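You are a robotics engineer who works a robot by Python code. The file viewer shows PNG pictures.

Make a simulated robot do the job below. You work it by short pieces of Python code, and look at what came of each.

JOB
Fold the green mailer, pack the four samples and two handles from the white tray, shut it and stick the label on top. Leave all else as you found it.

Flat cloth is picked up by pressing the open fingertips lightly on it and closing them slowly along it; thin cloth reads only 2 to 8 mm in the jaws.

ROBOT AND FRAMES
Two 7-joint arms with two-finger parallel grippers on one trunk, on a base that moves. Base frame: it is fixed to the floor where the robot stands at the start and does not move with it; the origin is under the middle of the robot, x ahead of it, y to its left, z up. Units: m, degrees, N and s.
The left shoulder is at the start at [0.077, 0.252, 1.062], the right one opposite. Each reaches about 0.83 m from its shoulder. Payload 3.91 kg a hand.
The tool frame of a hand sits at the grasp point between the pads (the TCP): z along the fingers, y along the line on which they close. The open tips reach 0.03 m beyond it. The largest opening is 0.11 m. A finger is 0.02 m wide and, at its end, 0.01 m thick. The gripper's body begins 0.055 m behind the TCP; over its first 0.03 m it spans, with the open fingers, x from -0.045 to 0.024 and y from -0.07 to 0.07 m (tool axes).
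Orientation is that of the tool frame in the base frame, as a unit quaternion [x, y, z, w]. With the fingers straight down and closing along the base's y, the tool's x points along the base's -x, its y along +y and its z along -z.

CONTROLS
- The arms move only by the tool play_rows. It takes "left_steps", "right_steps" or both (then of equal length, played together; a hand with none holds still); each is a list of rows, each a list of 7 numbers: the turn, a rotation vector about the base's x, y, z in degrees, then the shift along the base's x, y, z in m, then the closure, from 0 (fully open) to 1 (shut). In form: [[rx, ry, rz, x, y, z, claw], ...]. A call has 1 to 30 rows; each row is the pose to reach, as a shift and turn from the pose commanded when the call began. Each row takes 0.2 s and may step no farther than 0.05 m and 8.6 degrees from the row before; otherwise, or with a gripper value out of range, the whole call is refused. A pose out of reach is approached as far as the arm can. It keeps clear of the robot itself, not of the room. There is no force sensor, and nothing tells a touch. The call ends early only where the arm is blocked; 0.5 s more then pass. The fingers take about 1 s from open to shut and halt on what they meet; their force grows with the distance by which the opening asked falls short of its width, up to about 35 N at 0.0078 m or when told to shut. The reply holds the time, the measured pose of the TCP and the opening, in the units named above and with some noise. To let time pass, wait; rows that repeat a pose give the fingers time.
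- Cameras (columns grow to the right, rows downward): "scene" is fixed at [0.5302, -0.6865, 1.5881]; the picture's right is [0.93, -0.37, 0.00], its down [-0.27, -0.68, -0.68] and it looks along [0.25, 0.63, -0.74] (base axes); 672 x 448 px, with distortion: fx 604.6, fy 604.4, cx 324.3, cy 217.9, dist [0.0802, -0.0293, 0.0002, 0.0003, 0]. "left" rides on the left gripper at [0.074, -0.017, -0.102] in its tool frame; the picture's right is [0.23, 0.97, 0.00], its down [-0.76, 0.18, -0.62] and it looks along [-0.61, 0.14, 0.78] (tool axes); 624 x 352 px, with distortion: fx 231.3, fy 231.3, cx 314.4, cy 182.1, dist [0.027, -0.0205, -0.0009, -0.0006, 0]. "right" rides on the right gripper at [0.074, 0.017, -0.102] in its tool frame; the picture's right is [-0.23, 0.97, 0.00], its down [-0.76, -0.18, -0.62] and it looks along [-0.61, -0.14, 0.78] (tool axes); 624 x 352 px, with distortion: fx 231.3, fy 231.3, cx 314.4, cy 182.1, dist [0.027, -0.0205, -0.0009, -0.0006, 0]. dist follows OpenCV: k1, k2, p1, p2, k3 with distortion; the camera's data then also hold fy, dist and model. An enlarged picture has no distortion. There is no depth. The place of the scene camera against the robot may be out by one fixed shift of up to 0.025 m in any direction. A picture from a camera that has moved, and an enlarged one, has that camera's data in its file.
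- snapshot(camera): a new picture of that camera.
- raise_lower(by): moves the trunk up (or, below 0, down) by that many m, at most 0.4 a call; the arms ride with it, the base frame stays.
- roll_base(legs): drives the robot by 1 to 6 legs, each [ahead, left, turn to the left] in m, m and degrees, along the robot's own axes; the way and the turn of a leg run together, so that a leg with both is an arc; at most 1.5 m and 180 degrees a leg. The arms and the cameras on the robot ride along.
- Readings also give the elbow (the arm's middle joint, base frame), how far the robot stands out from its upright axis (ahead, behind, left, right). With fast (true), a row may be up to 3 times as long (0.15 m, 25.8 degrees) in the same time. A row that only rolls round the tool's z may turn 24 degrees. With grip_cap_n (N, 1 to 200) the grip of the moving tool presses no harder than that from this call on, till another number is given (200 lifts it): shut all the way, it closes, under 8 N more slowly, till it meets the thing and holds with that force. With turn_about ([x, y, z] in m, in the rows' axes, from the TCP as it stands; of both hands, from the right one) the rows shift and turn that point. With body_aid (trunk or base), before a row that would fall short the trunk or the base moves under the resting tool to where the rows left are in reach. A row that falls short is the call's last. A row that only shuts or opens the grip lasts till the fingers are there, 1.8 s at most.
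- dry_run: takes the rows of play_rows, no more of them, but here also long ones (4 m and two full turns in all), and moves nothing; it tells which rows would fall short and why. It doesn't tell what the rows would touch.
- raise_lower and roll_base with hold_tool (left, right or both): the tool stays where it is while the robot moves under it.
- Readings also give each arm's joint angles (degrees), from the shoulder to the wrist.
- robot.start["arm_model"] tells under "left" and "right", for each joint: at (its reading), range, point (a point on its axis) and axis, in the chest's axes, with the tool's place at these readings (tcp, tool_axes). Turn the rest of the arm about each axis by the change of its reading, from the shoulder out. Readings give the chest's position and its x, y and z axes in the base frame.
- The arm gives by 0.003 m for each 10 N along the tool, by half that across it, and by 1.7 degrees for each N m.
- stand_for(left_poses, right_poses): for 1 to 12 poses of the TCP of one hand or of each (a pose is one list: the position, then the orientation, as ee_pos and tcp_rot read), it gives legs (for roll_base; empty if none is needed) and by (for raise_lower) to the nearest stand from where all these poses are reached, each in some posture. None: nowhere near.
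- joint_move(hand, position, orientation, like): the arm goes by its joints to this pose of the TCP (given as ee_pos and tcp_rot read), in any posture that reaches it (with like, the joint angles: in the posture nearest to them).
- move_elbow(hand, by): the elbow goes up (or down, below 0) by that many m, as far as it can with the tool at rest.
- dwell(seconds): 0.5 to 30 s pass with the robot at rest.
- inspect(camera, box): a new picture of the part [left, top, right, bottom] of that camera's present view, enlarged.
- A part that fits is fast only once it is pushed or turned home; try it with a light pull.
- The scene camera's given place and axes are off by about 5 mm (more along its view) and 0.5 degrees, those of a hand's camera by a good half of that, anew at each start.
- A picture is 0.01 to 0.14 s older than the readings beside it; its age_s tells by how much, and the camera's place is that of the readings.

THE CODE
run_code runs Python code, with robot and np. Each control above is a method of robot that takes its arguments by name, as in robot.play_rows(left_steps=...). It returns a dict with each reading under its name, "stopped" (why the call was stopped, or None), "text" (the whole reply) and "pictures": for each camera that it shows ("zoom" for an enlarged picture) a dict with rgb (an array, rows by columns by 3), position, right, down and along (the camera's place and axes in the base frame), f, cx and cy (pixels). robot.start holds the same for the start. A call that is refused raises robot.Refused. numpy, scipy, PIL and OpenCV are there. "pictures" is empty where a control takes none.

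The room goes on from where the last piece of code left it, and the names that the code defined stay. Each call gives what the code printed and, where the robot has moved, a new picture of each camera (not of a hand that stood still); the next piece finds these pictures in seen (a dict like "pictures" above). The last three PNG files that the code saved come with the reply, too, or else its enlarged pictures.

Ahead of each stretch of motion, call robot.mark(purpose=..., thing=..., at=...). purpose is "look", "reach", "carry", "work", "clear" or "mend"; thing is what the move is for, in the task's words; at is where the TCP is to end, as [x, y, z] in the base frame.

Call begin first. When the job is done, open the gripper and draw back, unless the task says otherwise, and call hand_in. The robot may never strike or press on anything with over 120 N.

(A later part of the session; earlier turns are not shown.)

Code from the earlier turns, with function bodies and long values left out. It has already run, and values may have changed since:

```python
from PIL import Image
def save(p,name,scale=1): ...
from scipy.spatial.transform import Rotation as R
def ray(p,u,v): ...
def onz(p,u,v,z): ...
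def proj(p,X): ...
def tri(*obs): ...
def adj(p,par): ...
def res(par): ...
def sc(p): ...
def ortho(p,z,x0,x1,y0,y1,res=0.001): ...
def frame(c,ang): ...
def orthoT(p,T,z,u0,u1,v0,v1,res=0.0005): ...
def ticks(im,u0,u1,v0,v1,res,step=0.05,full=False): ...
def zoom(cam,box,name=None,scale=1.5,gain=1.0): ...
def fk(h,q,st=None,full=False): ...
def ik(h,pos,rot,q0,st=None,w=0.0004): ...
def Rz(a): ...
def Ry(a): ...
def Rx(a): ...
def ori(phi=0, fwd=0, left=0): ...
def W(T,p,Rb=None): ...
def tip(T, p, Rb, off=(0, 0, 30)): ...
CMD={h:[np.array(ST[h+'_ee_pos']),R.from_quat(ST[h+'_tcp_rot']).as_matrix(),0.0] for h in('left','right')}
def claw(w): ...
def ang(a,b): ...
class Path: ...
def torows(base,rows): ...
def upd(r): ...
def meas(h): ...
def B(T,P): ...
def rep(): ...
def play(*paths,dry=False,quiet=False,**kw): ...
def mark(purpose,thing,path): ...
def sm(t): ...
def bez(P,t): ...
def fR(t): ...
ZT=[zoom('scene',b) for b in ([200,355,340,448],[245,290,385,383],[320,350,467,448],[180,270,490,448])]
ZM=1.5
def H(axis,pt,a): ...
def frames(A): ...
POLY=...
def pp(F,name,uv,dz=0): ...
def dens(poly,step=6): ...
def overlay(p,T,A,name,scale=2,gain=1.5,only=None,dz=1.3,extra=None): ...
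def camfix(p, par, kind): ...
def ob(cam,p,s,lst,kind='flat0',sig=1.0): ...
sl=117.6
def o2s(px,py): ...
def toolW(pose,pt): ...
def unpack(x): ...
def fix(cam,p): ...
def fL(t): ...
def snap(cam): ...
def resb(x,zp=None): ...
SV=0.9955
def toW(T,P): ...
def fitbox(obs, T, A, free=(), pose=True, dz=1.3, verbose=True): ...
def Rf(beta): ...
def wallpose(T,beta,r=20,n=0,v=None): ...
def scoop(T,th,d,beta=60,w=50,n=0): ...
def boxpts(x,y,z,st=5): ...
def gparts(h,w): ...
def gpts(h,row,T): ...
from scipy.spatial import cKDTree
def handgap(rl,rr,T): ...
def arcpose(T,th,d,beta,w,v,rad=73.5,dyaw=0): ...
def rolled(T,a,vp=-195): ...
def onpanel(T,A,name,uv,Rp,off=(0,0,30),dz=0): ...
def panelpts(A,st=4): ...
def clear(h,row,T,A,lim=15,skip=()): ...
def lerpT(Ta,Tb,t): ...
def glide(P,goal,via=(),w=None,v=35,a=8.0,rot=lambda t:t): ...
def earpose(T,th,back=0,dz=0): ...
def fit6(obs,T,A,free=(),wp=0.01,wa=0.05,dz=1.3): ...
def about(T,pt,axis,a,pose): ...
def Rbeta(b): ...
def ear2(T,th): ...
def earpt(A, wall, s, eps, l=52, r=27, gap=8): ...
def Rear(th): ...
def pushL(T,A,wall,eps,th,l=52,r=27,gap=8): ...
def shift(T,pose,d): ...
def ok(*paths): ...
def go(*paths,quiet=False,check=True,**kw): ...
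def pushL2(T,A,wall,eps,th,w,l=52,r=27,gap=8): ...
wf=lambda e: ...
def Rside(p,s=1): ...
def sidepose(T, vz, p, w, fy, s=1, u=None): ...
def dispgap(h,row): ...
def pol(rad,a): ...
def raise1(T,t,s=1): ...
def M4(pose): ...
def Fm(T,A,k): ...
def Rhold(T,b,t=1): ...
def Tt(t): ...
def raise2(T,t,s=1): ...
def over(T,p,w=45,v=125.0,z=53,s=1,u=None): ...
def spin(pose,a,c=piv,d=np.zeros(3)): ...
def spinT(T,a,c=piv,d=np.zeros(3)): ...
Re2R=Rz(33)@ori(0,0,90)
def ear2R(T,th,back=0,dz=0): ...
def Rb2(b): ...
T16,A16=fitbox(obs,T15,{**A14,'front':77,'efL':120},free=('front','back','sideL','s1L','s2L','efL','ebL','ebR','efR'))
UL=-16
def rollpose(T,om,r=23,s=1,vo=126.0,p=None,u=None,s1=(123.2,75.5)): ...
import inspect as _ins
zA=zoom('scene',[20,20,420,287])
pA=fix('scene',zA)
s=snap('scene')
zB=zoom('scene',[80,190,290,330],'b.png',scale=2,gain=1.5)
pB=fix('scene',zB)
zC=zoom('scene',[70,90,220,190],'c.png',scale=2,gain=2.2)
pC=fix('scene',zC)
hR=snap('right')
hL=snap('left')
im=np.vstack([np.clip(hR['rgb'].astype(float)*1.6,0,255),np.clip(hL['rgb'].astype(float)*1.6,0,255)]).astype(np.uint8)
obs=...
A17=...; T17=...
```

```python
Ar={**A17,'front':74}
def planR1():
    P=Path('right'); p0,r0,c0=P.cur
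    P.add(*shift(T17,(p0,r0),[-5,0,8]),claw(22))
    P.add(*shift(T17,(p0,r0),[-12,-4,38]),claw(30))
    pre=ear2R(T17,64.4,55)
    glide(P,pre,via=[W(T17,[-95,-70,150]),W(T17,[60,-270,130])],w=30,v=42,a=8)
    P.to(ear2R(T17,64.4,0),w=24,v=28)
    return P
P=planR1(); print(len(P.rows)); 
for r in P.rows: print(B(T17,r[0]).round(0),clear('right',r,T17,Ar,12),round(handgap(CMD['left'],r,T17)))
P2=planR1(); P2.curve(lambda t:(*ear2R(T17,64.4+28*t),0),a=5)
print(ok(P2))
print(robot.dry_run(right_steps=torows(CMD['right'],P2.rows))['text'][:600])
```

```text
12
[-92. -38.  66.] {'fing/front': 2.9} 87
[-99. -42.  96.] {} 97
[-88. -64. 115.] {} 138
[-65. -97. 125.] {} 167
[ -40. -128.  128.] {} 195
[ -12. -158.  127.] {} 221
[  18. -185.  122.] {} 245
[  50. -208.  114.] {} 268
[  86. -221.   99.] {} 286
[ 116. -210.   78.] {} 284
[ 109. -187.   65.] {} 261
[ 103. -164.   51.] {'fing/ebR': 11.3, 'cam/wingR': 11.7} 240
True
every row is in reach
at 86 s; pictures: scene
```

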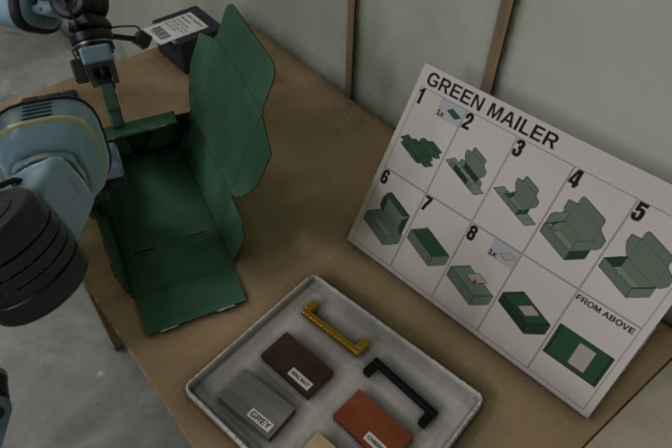

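```python
sc=fix('scene',s)
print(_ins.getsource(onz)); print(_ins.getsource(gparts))
for z in (0.865,0.875,0.885):
    print(z,[onz(sc,np.array(p),z).round(3) for p in [(313,272),(184,388),(485,398)]])
```

```text
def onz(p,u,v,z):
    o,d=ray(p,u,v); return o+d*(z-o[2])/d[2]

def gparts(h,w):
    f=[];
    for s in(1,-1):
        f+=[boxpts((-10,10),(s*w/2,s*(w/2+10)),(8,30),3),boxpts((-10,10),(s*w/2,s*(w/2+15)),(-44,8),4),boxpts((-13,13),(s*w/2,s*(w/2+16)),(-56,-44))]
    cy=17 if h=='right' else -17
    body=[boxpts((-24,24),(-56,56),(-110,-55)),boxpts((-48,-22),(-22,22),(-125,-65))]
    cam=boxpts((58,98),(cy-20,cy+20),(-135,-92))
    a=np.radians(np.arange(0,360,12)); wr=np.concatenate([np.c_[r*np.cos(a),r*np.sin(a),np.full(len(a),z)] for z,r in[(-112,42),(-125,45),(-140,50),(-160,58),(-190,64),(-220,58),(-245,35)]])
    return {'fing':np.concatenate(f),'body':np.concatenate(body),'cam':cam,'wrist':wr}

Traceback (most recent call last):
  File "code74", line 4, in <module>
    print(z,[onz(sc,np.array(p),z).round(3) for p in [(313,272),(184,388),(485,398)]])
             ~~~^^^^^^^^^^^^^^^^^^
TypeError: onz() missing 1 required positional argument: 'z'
at 86 s; pictures: none, as the robot has not moved
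```

```python
zT=zoom('scene',[170,262,500,448],'a.png',scale=2,gain=1.3); pT=fix('scene',zT); print(zT['rgb'].shape)
for z in (0.865,0.875,0.885):
    print(z,[onz(sc,*p,z).round(3) for p in [(313,272),(184,388),(485,398)]])
print(len(ZT),[ (np.round(z['position'],3)) for z in ZT])
```

```text
(448, 672, 3)
0.865 [array([ 0.718, -0.155,  0.865]), array([ 0.496, -0.266,  0.865]), array([ 0.846, -0.424,  0.865])]
0.875 [array([ 0.715, -0.163,  0.875]), array([ 0.496, -0.272,  0.875]), array([ 0.841, -0.428,  0.875])]
0.885 [array([ 0.712, -0.17 ,  0.885]), array([ 0.497, -0.278,  0.885]), array([ 0.837, -0.431,  0.885])]
4 [array([ 0.53 , -0.686,  1.588]), array([ 0.53 , -0.686,  1.588]), array([ 0.53 , -0.686,  1.588]), array([ 0.53 , -0.686,  1.588])]
at 86 s; pictures: a.png
```

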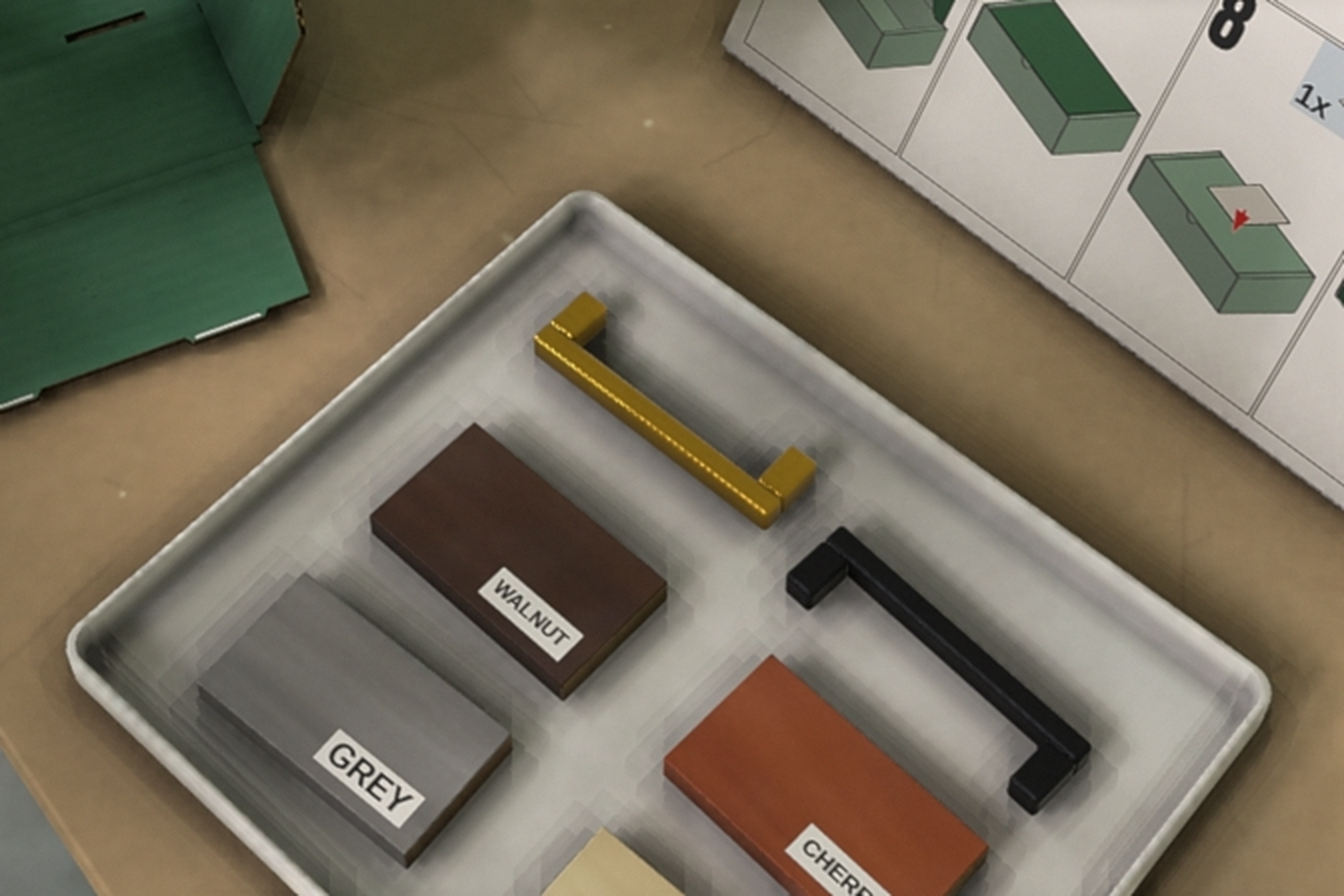

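```python
ZR=0.875
tA,tB,tC=[onz(pT,p[0]/2,p[1]/2,ZR) for p in [(586,182),(57,655),(1283,690)]]; tD=tB+tC-tA
print(tA.round(3),tB.round(3),tC.round(3),tD.round(3),np.linalg.norm(tA-tB),np.linalg.norm(tA-tC))
rim=np.concatenate([np.linspace(a,b,60) for a,b in[(tA,tB),(tB,tD),(tD,tC),(tC,tA)]]); rim=np.concatenate([rim-[0,0,d] for d in(0,0.01,0.02,0.03)])
c0=np.array([0.799,-0.099,0.8405]); c1=np.array([0.974,-0.484,0.8405]); cn=np.cross(c1-c0,[0,0,1]); cn/=np.linalg.norm(cn); cn*=np.sign(cn[0])
card=np.concatenate([np.linspace(c0,c1,80)+t*(cn*np.sin(np.radians(12))+np.array([0,0,1])*np.cos(np.radians(12))) for t in np.linspace(0,0.3,50)])
KR=cKDTree(rim); KC=cKDTree(card); I4=np.eye(4)
def envgap(h,row):
    g=gpts(h,row,I4); P=np.concatenate(list(g.values()))/1000
    return dict(tray=round(KR.query(P)[0].min()*1000),card=round(KC.query(P)[0].min()*1000),table=round((P[:,2].min()-0.8405)*1000,1))
for r in P2.rows[6:]: print(B(T17,r[0]).round(0),envgap('right',r))
```

```text
[ 0.716 -0.164  0.875] [ 0.495 -0.274  0.875] [ 0.842 -0.429  0.875] [ 0.621 -0.538  0.875] 0.2463987391592152 0.2930513307702948
[  18. -185.  122.] {'tray': 131, 'card': 204, 'table': np.float64(86.9)}
[  50. -208.  114.] {'tray': 98, 'card': 169, 'table': np.float64(78.6)}
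[  86. -221.   99.] {'tray': 64, 'card': 131, 'table': np.float64(64.6)}
[ 116. -210.   78.] {'tray': 35, 'card': 92, 'table': np.float64(45.4)}
[ 109. -187.   65.] {'tray': 35, 'card': 91, 'table': np.float64(32.5)}
[ 103. -164.   51.] {'tray': 35, 'card': 92, 'table': np.float64(19.6)}
[  99. -164.   53.] {'tray': 40, 'card': 103, 'table': np.float64(26.5)}
[  95. -164.   55.] {'tray': 44, 'card': 113, 'table': np.float64(28.1)}
[  90. -164.   56.] {'tray': 48, 'card': 123, 'table': np.float64(29.5)}
[  86. -164.   56.] {'tray': 52, 'card': 129, 'table': np.float64(30.7)}
[  81. -164.   57.] {'tray': 56, 'card': 135, 'table': np.float64(31.7)}
[  77. -164.   57.] {'tray': 59, 'card': 141, 'table': np.float64(31.7)}
at 86 s; pictures: none, as the robot has not moved
```

```python
P=planR1(); mark('reach','back wall of the green mailer',P); go(P)
zB=zoom('scene',[140,170,320,290],'a.png',scale=2,gain=1.5); pB=fix('scene',zB)
zC=zoom('scene',[50,90,215,200],'b.png',scale=2,gain=2.2); pC=fix('scene',zC)
hR=snap('right'); overlay(fix('right',hR),T17,Ar,'c.png')
```

```text
left tcp(box) [-15.5 131.1  96.3] dev mm [-0.3  1.5  1.9] deg [-0.34  0.2  -0.13] w 39.2 q [115.  64. -78. 101. -57.  71.  32.]
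right tcp(box) [ 103.1 -163.5   50.1] dev mm [ 0.2  0.  -1.3] deg [ 0.02 -0.05  0.07] w 23.4 q [112.  15. -82.  42. -40.  81. -59.]
at 90 s; pictures: scene, right, a.png, b.png, c.png
```

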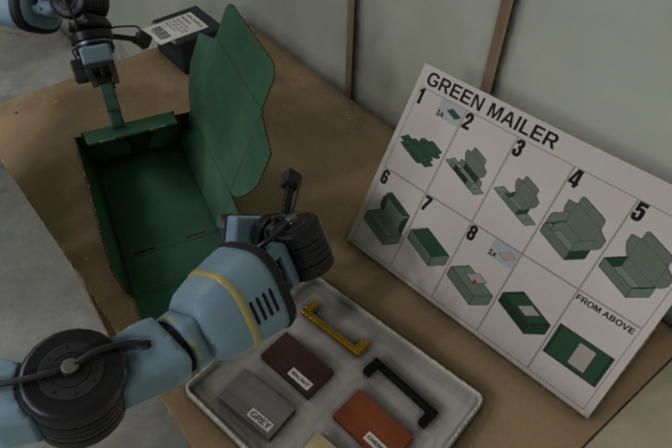

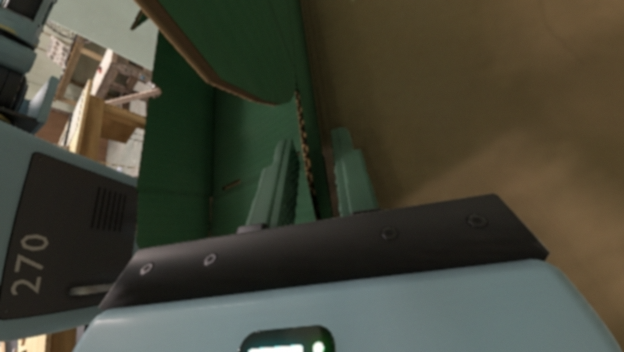

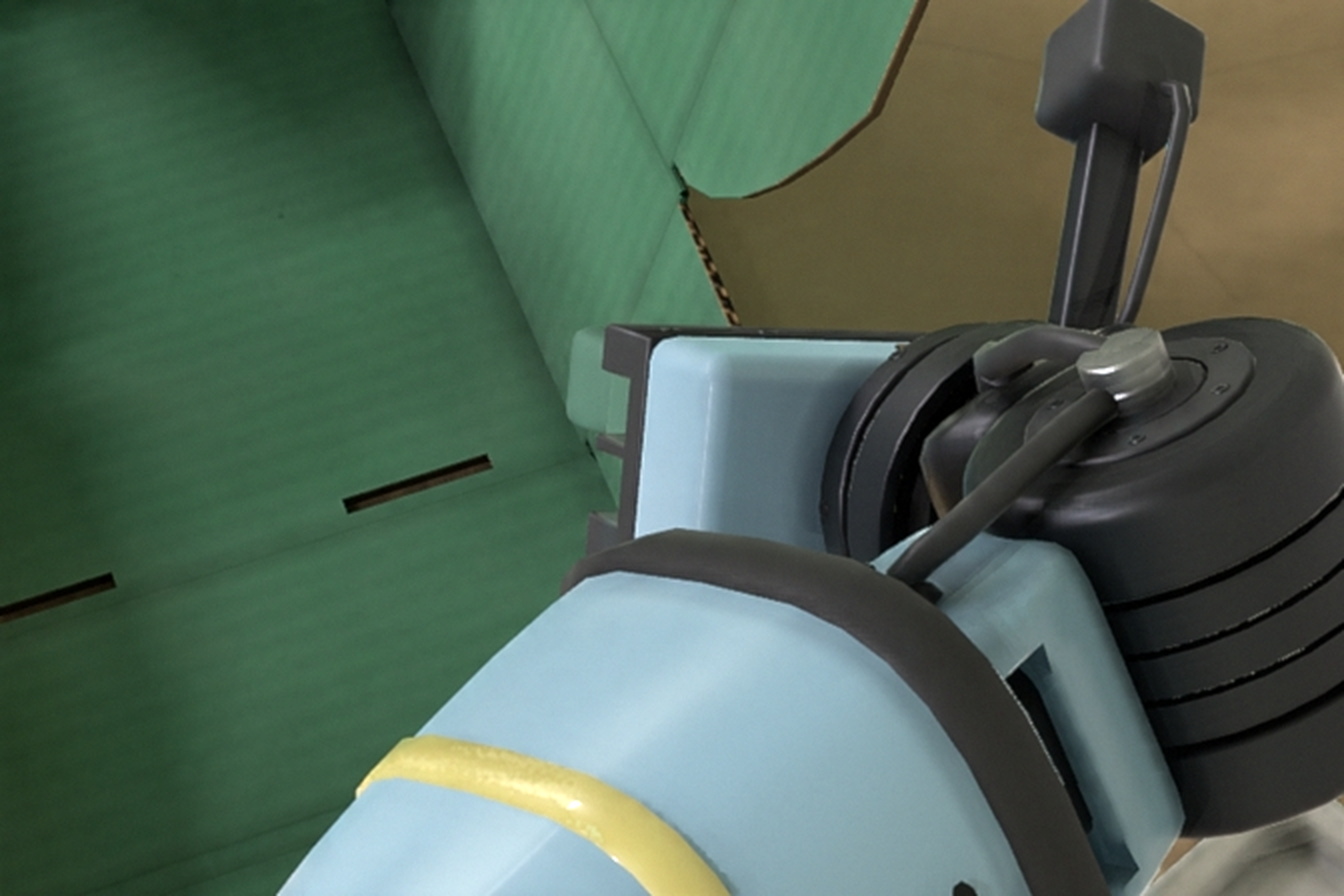

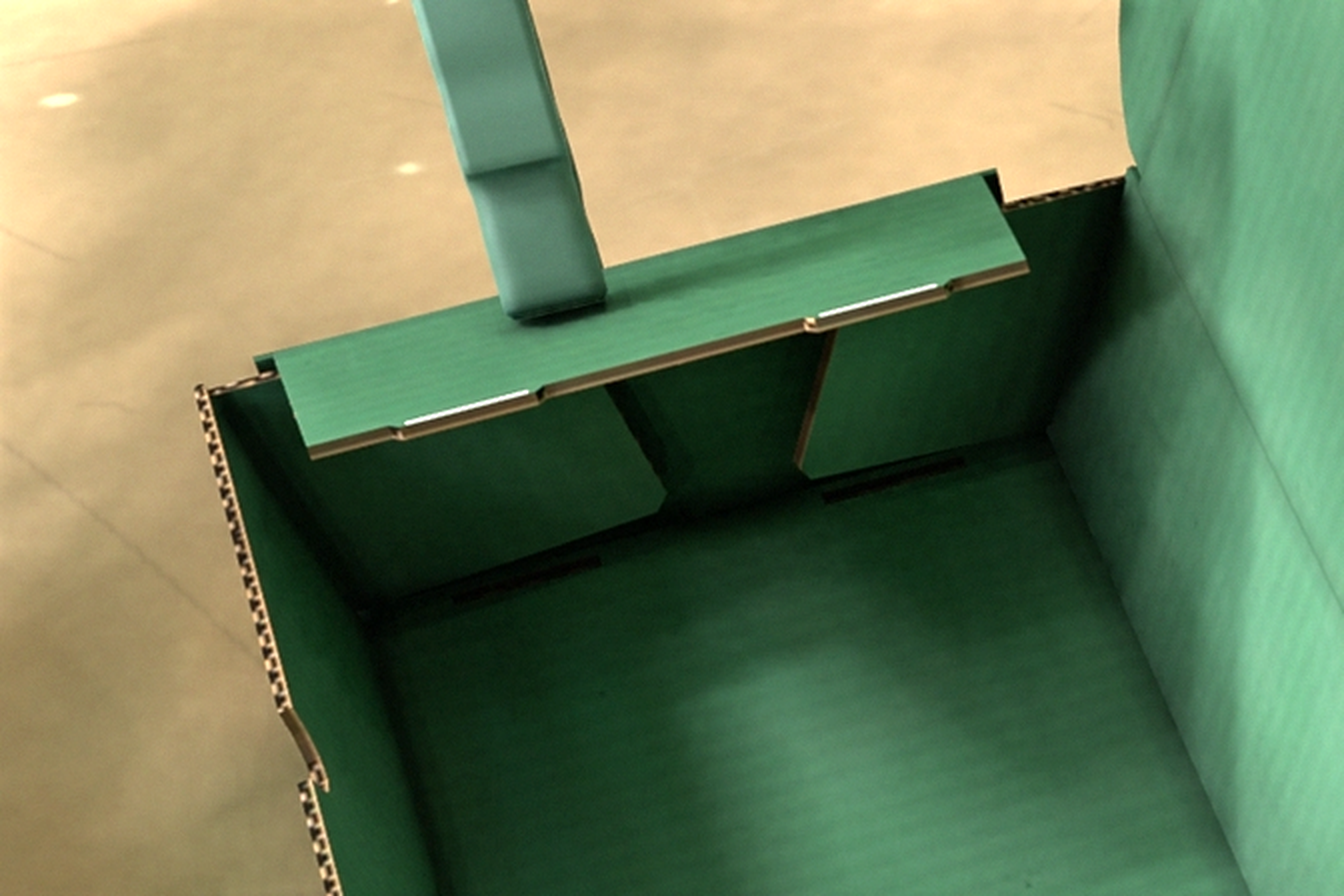

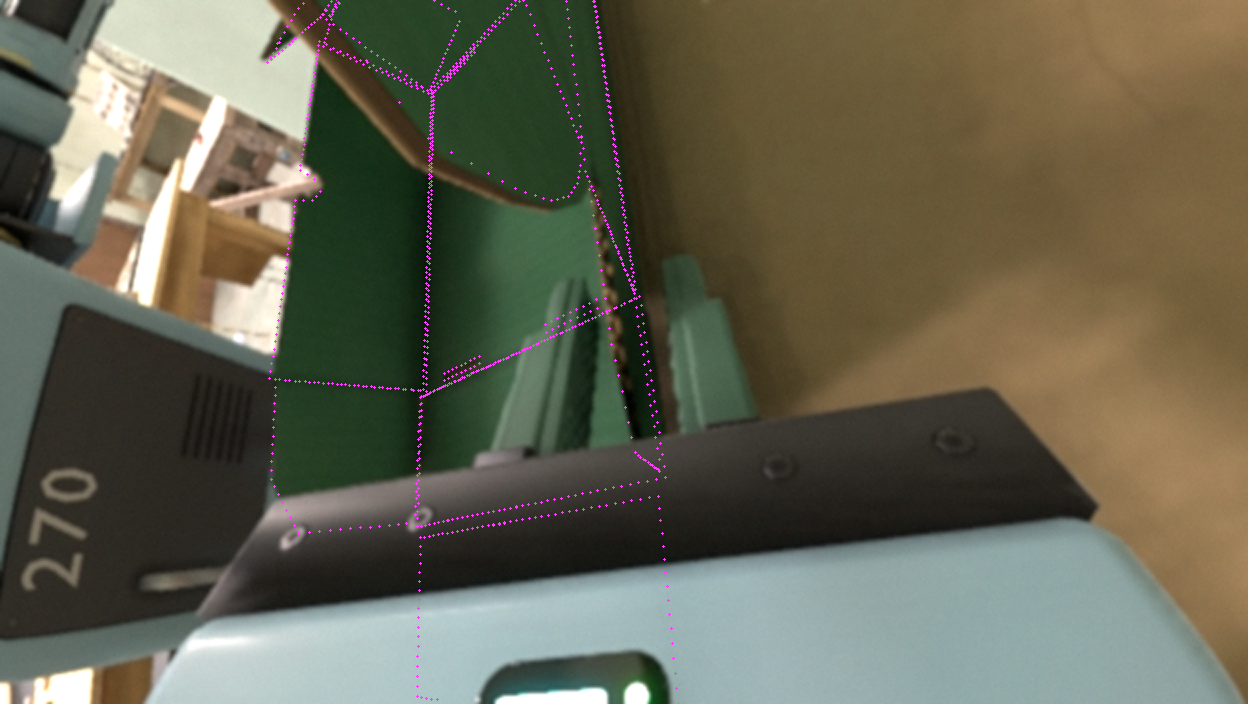

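```python
P=Path('right'); P.to((P.cur[0],None),w=0,n=1)
mark('work','back wall of the green mailer',ear2R(T17,90)[0]); go(P,grip_cap_n=200,quiet=True)
P=Path('right'); P.curve(lambda t:(*ear2R(T17,64.4+26*t),0),a=5); go(P)
zB=zoom('scene',[110,170,320,310],'a.png',scale=2,gain=1.5); pB=fix('scene',zB)
zC=zoom('scene',[50,90,215,200],'b.png',scale=2,gain=2.2); pC=fix('scene',zC)
hR=snap('right'); overlay(fix('right',hR),T17,{**Ar,'back':90},'c.png')
```

```text
left tcp(box) [-15.7 132.2  95.7] dev mm [-0.5  2.5  1.3] deg [-0.09  0.12  0.02] w 39.0 q [115.  64. -78. 101. -57.  71.  32.]
right tcp(box) [  78.6 -164.7   55.5] dev mm [ 0.  -1.2 -1.3] deg [-0.19  0.03 -0.04] w 2.2 q [112.  30. -84.  74. -50.  55. -65.]
at 92 s; pictures: scene, right, a.png, b.png, c.png
```

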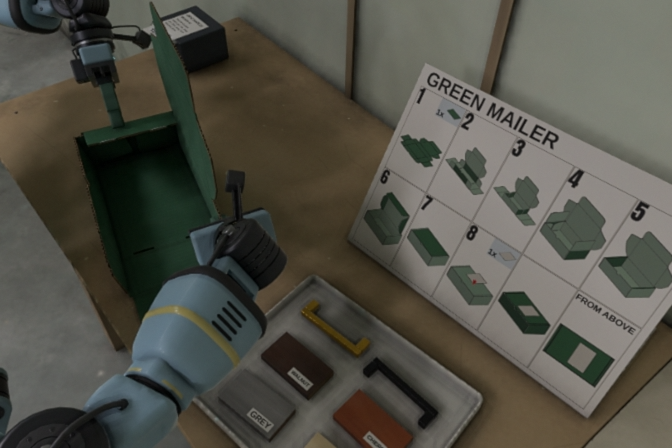

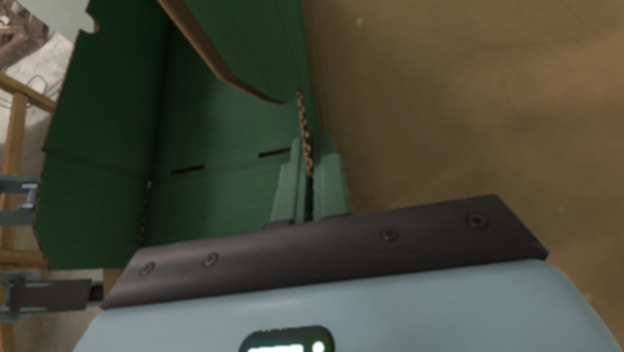

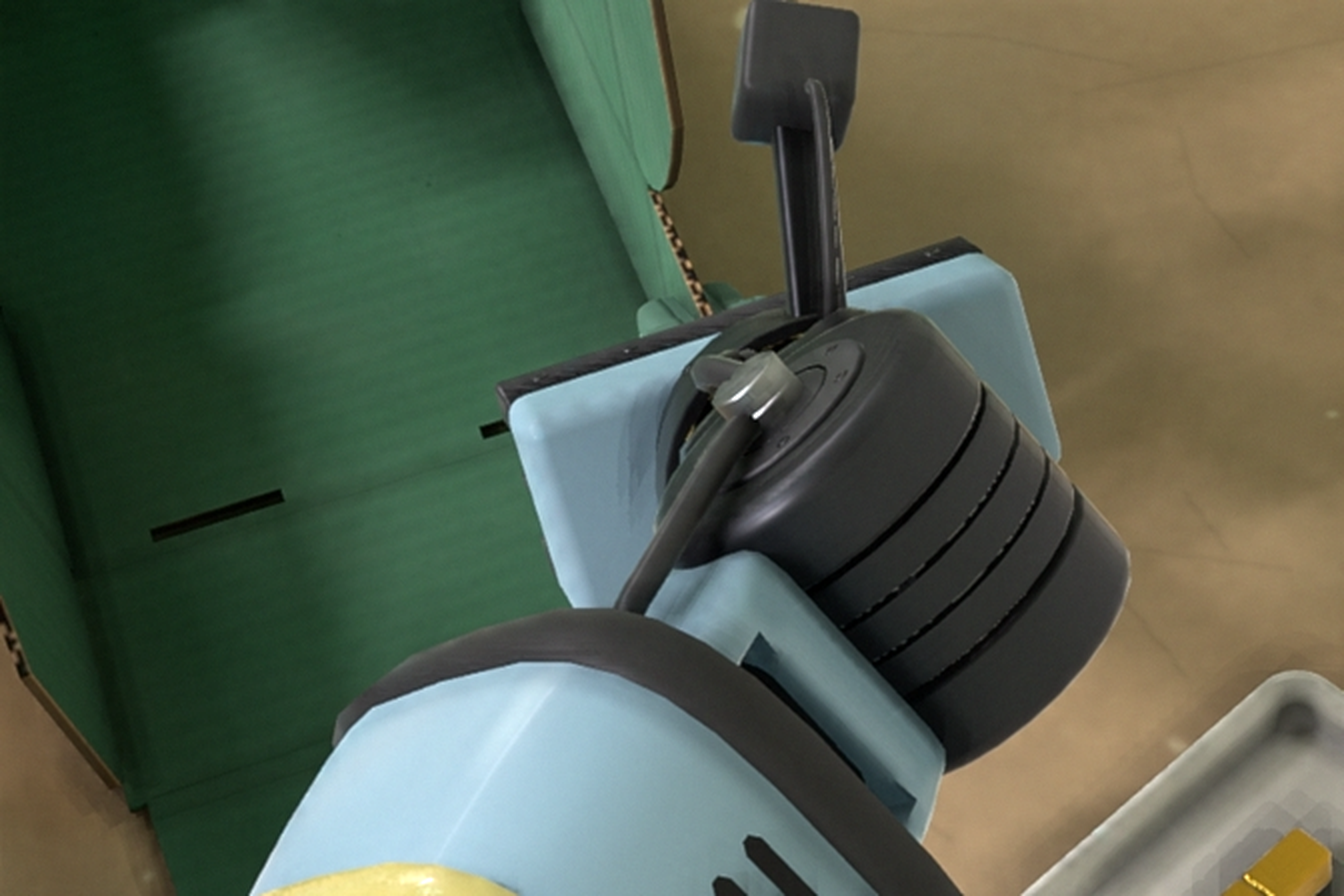

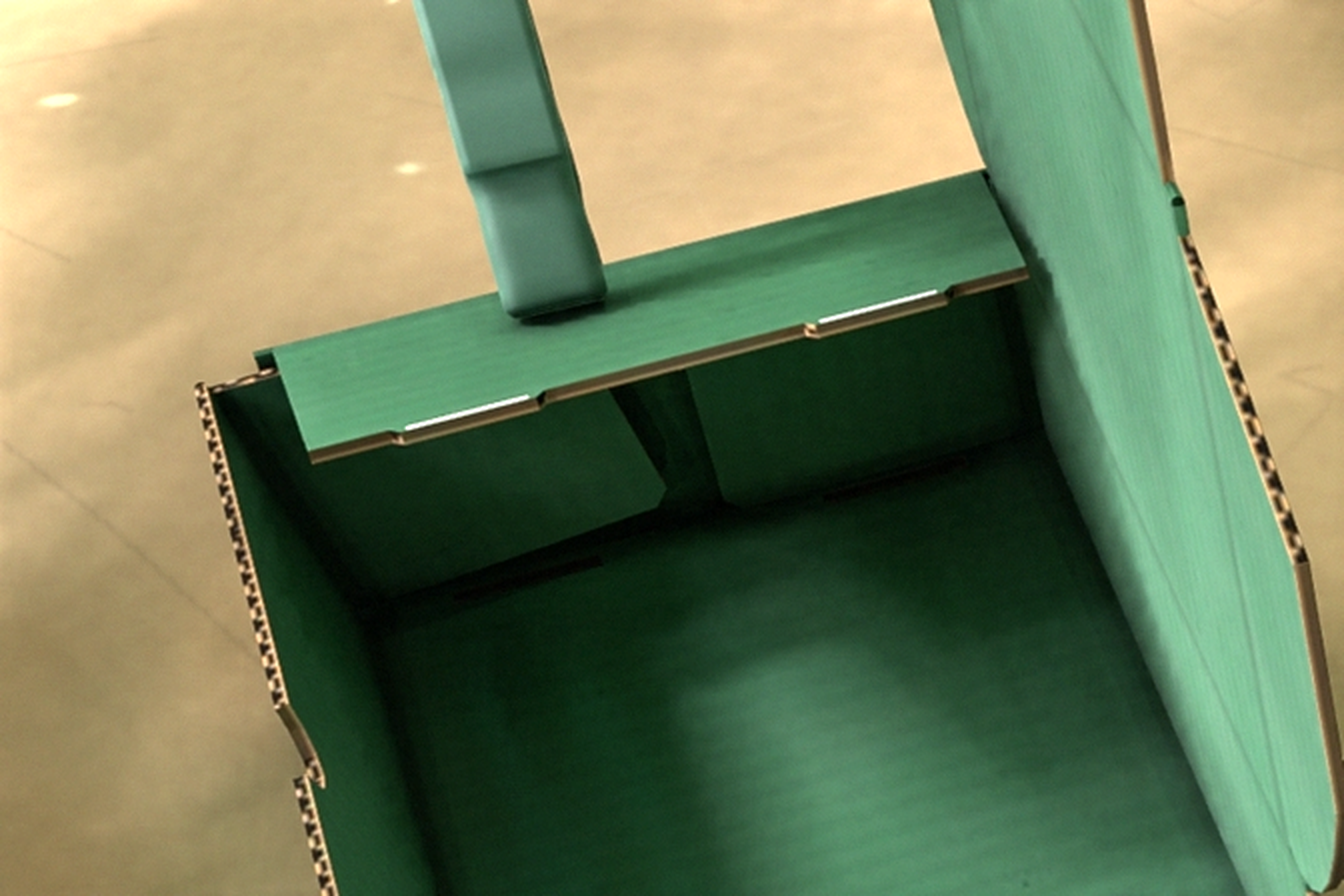

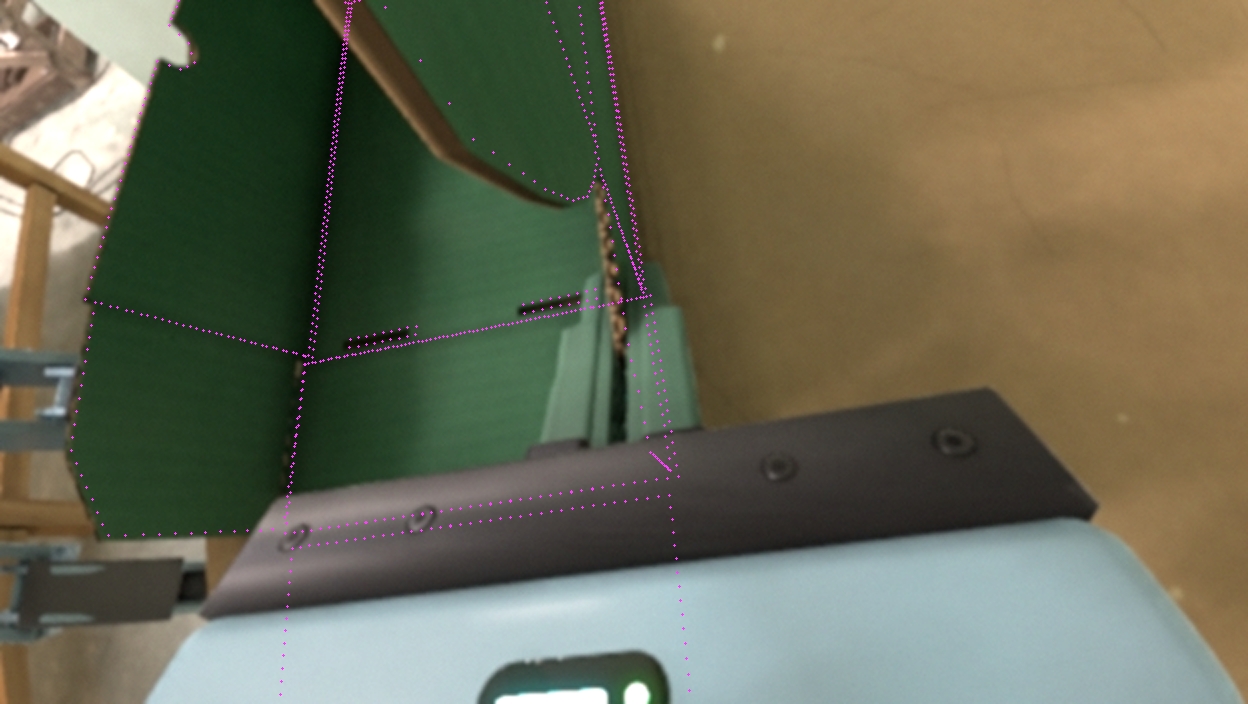

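```python
obs=[(pB,2,[('base',(-58,-sl),(151,535)),('base',(-25.5,-sl),(283,495)),('base',(25.5,-sl),(480,431)),('sideR',(-80.5,-197.5),(131,809)),('efR',(-133.5,-195.5),(28,676)),('ebR',(150,-120.5),(654,193)),('wingR',(220,-176.5),(674,130))]),
 (pC,2,[('base',(25.5,sl),(823,498)),('base',(58,sl),(965,461)),('base',(-25.5,sl),(601,561)),('base',(-58,sl),(455,599)),
 ('s2L',(73.5,275.3),(1028,277)),('s2L',(-73.5,275.3),(312,464)),('s2L',(27,275.3),(806,336)),('s2L',(-27,275.3),(544,405)),
 ('sideL',(-80.5,197.5),(254,354),0),('front',(-152.5,120.5),(200,385),0),('front',(-152.5,11),(285,705),0),('ebL',(86,195.5),(722,500)),('efL',(-86,195.5),(665,492)),('lid',(306,-112.5),(1177,208),0),('wingR',(277,-176.5),(1300,561),0)])]
T18,A18=fit6(obs,T17,{**A17,'back':90,'ebL':92},free=('front','back','lid','sideL','s1L','s2L','ebL','efL','wingR'))
TB=T18; rep(); print(B(T18,T17[:3,3]))
for om in range(160,271,10):
    p=rollpose(T18,om); print(om,B(T18,p[0]).round(1),round(p[2],1))
print(B(T18,CMD['left'][0]),110*(1-CMD['left'][2]))
```

```text
pos [0.5293 0.1216 0.8389] yaw,pitch,roll [ 1.6 -0.  -0.3] {'front': 79.4, 'back': 88.2, 'lid': 1.9, 'sideL': 89.5, 's1L': 39.4, 's2L': 35.1, 'ebL': 91.8, 'efL': 96.7, 'wingR': 1.5}
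res [ 1.   0.7 -0.3  0.3  0.3  1.2 -1.4 -1.8  1.6 -0.3 -0.8 -3.4  0.1 -0.5  0.4  0.6 -0.8  0.3 -0.3 -0.7 -0.  -0.1 -0.1  0.5 -0.4  0.3  0.6 -0.3  0.  -0.5 -0.6
  0.1  0.   0.1 -1.3  0.4  1.3 -0.4  1.5 -0.1 -0.  -0.4  0.1  2.4]
left tcp(box) [-15.8 129.9  97.3] dev mm [-0.5  2.5  1.3] deg [-0.09  0.12  0.02] w 39.0 q [115.  64. -78. 101. -57.  71.  32.]
right tcp(box) [  79.8 -166.4   56.3] dev mm [ 0.  -1.2 -1.3] deg [-0.19  0.03 -0.04] w 2.2 q [112.  30. -84.  74. -50.  55. -65.]
[ 0.371  -1.9065  1.2583]
160 [-16.  132.6  98.4] 37.9
170 [-16.  130.6  95.7] 38.4
180 [-16.  127.8  95.1] 36.8
190 [-16.  125.1  94.2] 34.9
200 [-16.  122.6  93.1] 32.7
210 [-16.  120.4  91.8] 30.2
220 [-16.  118.5  90.3] 27.5
230 [-16.  116.8  88.7] 24.6
240 [-16.  115.3  87. ] 21.4
250 [-16.  117.   84.6] 17.9
260 [-16.  118.9  83.1] 14.1
270 [-16.  120.9  82.5] 10.1
[-15.3115 127.3932  95.9953] 38.86496629980439
at 92 s; pictures: none, as the robot has not moved
```

```python
T18,A18=fitbox(obs,frame([T18[0,3],T18[1,3],0.8405],1.6),A18,free=('front','back','lid','sideL','s1L','s2L','ebL','efL','wingR')); TB=T18
print(T18[:3,3])
P=Path('left'); P.curve(lambda t:rollpose(T18,176+(232-176)*t,vo=125.5),v=12,a=4.5)
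for r in P.rows: print(B(T18,r[0]).round(1),clear('left',r,T18,A18,8,skip=[('fing',k) for k in('s2L','s1L','sideL','efL','ebL')]))
mark('work','left side wall of the green mailer',P); go(P)
zC=zoom('scene',[50,90,215,200],'b.png',scale=2,gain=2.2); pC=fix('scene',zC)
hL=snap('left')
```

```text
shift [ 0.  -1.1  0. ] yaw 1.67 {'front': np.float64(79.5), 'back': np.float64(88.8), 'lid': np.float64(1.3), 'sideL': np.float64(90.7), 's1L': np.float64(-6.0), 's2L': np.float64(82.1), 'ebL': np.float64(92.1), 'efL': np.float64(97.6), 'wingR': np.float64(1.3)} res [ 1.3  1.   0.   0.6  0.8  1.4 -0.8 -0.8  2.4  1.  -1.4 -2.5  0.5  1.1 -0.2 -1.4 -1.2 -1.7 -1.1 -2.7 -1.  -2.  -0.1  0.5 -0.3  0.3  0.7 -0.3  0.1 -0.5 -1.1
  0.2 -0.9 -1.8 -1.6 -0.2  1.  -0.5  1.1 -0.1  0.5  1.1  1.1  4.7]
[0.5293 0.1205 0.8405]
[-16.  126.7  95. ] {'cam/wingL': 1.9}
[-16.  124.8  94.4] {'cam/wingL': 1.8}
[-16.  123.1  93.6] {'cam/wingL': 1.7}
[-16.  121.5  92.7] {'cam/wingL': 1.6}
[-16.  120.   91.7] {'cam/wingL': 1.7}
[-16.  118.6  90.7] {'cam/wingL': 1.6}
[-16.  117.3  89.6] {'cam/wingL': 1.7}
[-16.  116.2  88.4] {'cam/wingL': 1.7}
Traceback (most recent call last):
  File "code80", line 5, in <module>
    mark('work','left side wall of the green mailer',P); go(P)
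                                                         ~~^^^
  File "code52", line 16, in go
    r=robot.play_rows(**{h+'_steps':torows(CMD[h],full[h][i:i+m]) for h in full},**kw); upd(r); LAST['r']=r
Refused: row 1 steps farther than a row can; nothing moved
at 92 s; pictures: scene
```

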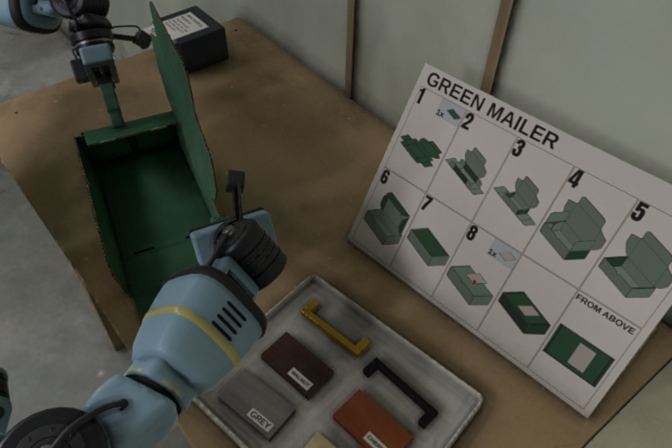

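```python
A18.update(s1L=39,s2L=35)
def lean(pose,a,pt=(0,0,30)):
    # turn about the tool's y through a tool point; a>0 takes the wrist away from the camera side
    c=toolW(pose,pt); r=pose[1]@Ry(a); return (c-r@np.array(pt)/1000,r,*pose[2:])
def blend(P,fn,t1=0.4):
    # path fn, eased in from where the hand is now
    p0,r0,c0=P.cur; q=fn(0); dp=p0-q[0]; dr=R.from_matrix(r0@q[1].T).as_rotvec(); dw=110*(1-c0)-q[2]
    def g(t):
        q=fn(t); k=max(0,1-t/t1); return q[0]+k*dp,R.from_rotvec(k*dr).as_matrix()@q[1],q[2]+k*dw
    return g
t=lean(rollpose(T18,230),6); print(B(T18,toolW(t,(74,-17,-102))),B(T18,toolW(rollpose(T18,230),(74,-17,-102))))
P=Path('left'); P.curve(blend(P,lambda t:lean(rollpose(T18,170+(232-170)*t,vo=125.5),7*min(1,t*4)),0.3),v=12,a=5)
for r in P.rows: print(B(T18,r[0]).round(1),round(110*(1-r[2]),1),clear('left',r,T18,A18,20,skip=[('fing',k) for k in('s2L','s1L','sideL','efL','ebL')]))
```

```text
[ 43.7969 144.5698 195.4886] [ 58.     143.8693 188.5117]
[-16.7 127.9  94.1] 37.8 {'cam/wingL': 6.8}
[-18.2 126.7  94.2] 36.6 {'cam/wingL': 8.5}
[-19.5 125.6  94.3] 35.3 {'cam/wingL': 13.6}
[-19.7 124.   93.9] 33.7 {'cam/wingL': 14.0}
[-19.7 122.1  92.9] 31.9 {'cam/wingL': 14.0}
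[-19.7 120.4  91.9] 30.1 {'cam/wingL': 14.0}
[-19.7 118.8  90.7] 28.0 {'cam/wingL': 14.0}
[-19.7 117.4  89.5] 25.8 {'cam/wingL': 14.0}
[-19.7 116.2  88.2] 23.5 {'cam/lid': 16.8, 'cam/wingL': 14.0}
at 92 s; pictures: none, as the robot has not moved
```

```python
mark('work','left side wall of the green mailer',P); go(P)
zC=zoom('scene',[50,90,215,200],'b.png',scale=2,gain=2.2); pC=fix('scene',zC)
hL=snap('left')
```

```text
left tcp(box) [-20.5 114.5  95.1] dev mm [-0.8 -1.7  6.9] deg [-0.93 -0.02  0.29] w 23.8 q [127.  53. -86. 112. -88.  88.  61.]
right tcp(box) [  79.6 -165.1   55.7] dev mm [ 0.  -1.2 -1.2] deg [-0.12 -0.12  0.06] w 2.1 q [112.  30. -84.  74. -50.  55. -65.]
at 95 s; pictures: scene, left, b.png
```

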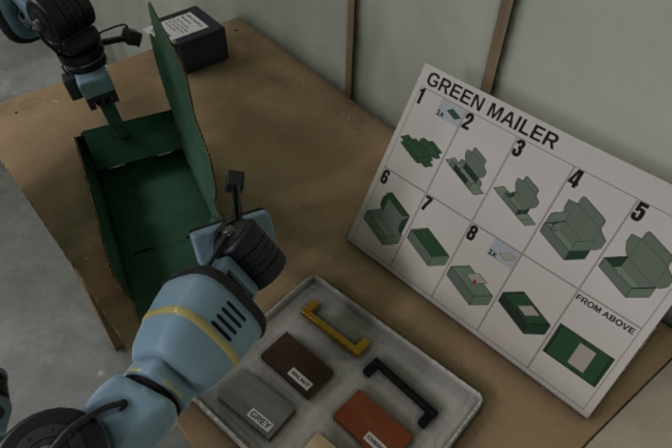

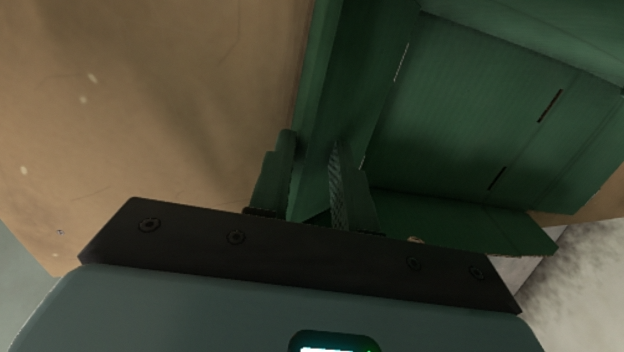

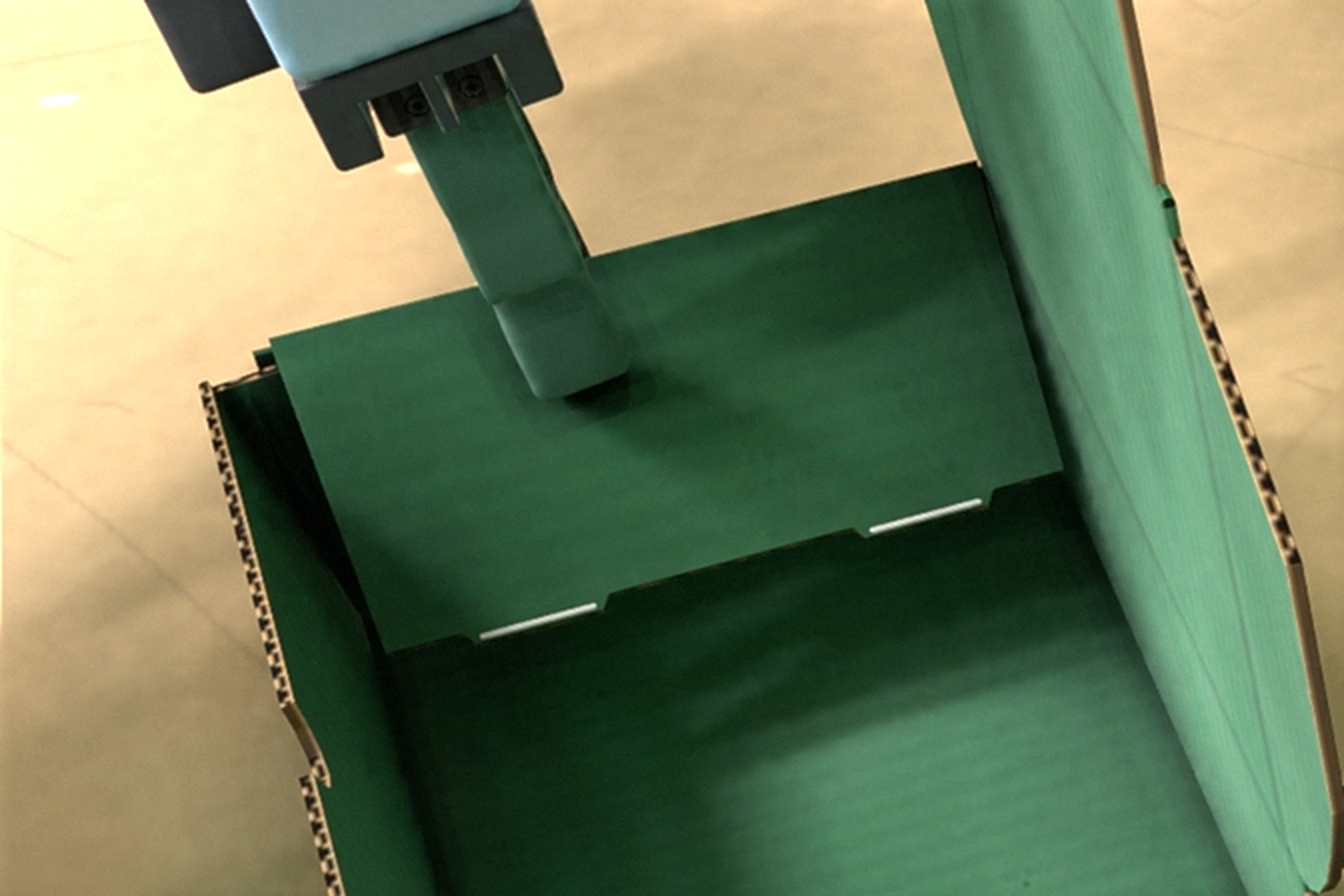

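```python
obs=[(pC,2,[('s2L',(73.5,275.3),(1062,469),-1.3),('s2L',(-73.5,275.3),(387,652),-1.3),('s2L',(27,275.3),(853,528),-1.3),('s2L',(-27,275.3),(607,594),-1.3),
 ('s2L',(-76.5,203.5),(271,339),-1.3),('s2L',(76.5,203.5),(976,162),-1.3),
 ('sideL',(-80.5,197.5),(254,352),0),('front',(-152.5,120.5),(205,384),0),('front',(-152.5,11),(287,703),0),('lid',(306,-112.5),(1168,209),0),('wingR',(277,-176.5),(1294,563),0)])]
_,A19=fitbox(obs,T18,{**A18,'s1L':55,'s2L':75},free=('front','back','sideL','s1L','s2L'),pose=False)
zL=zoom('left',[230,0,440,240],'a.png',scale=2,gain=2.5)
overlay(fix('left',zL),T18,A19,'b.png',gain=2.5,only=('sideL','s1L','s2L','base'),dz=-1.3)
zD=zoom('scene',[62,122,112,156],'c.png',scale=2,gain=2.5)
```

```text
shift [0. 0. 0.] yaw 1.67 {'front': np.float64(80.3), 'back': np.float64(89.2), 'sideL': np.float64(89.8), 's1L': np.float64(42.5), 's2L': np.float64(85.3)} res [ 1.7  0.2 -1.4  1.3  1.2 -0.7 -0.8  0.3 -2.3  0.3  0.7 -1.1 -1.5 -0.3 -1.  -2.3 -0.1 -0.3  1.   1.6  0.7  4.7]
at 95 s; pictures: a.png, b.png, c.png
```

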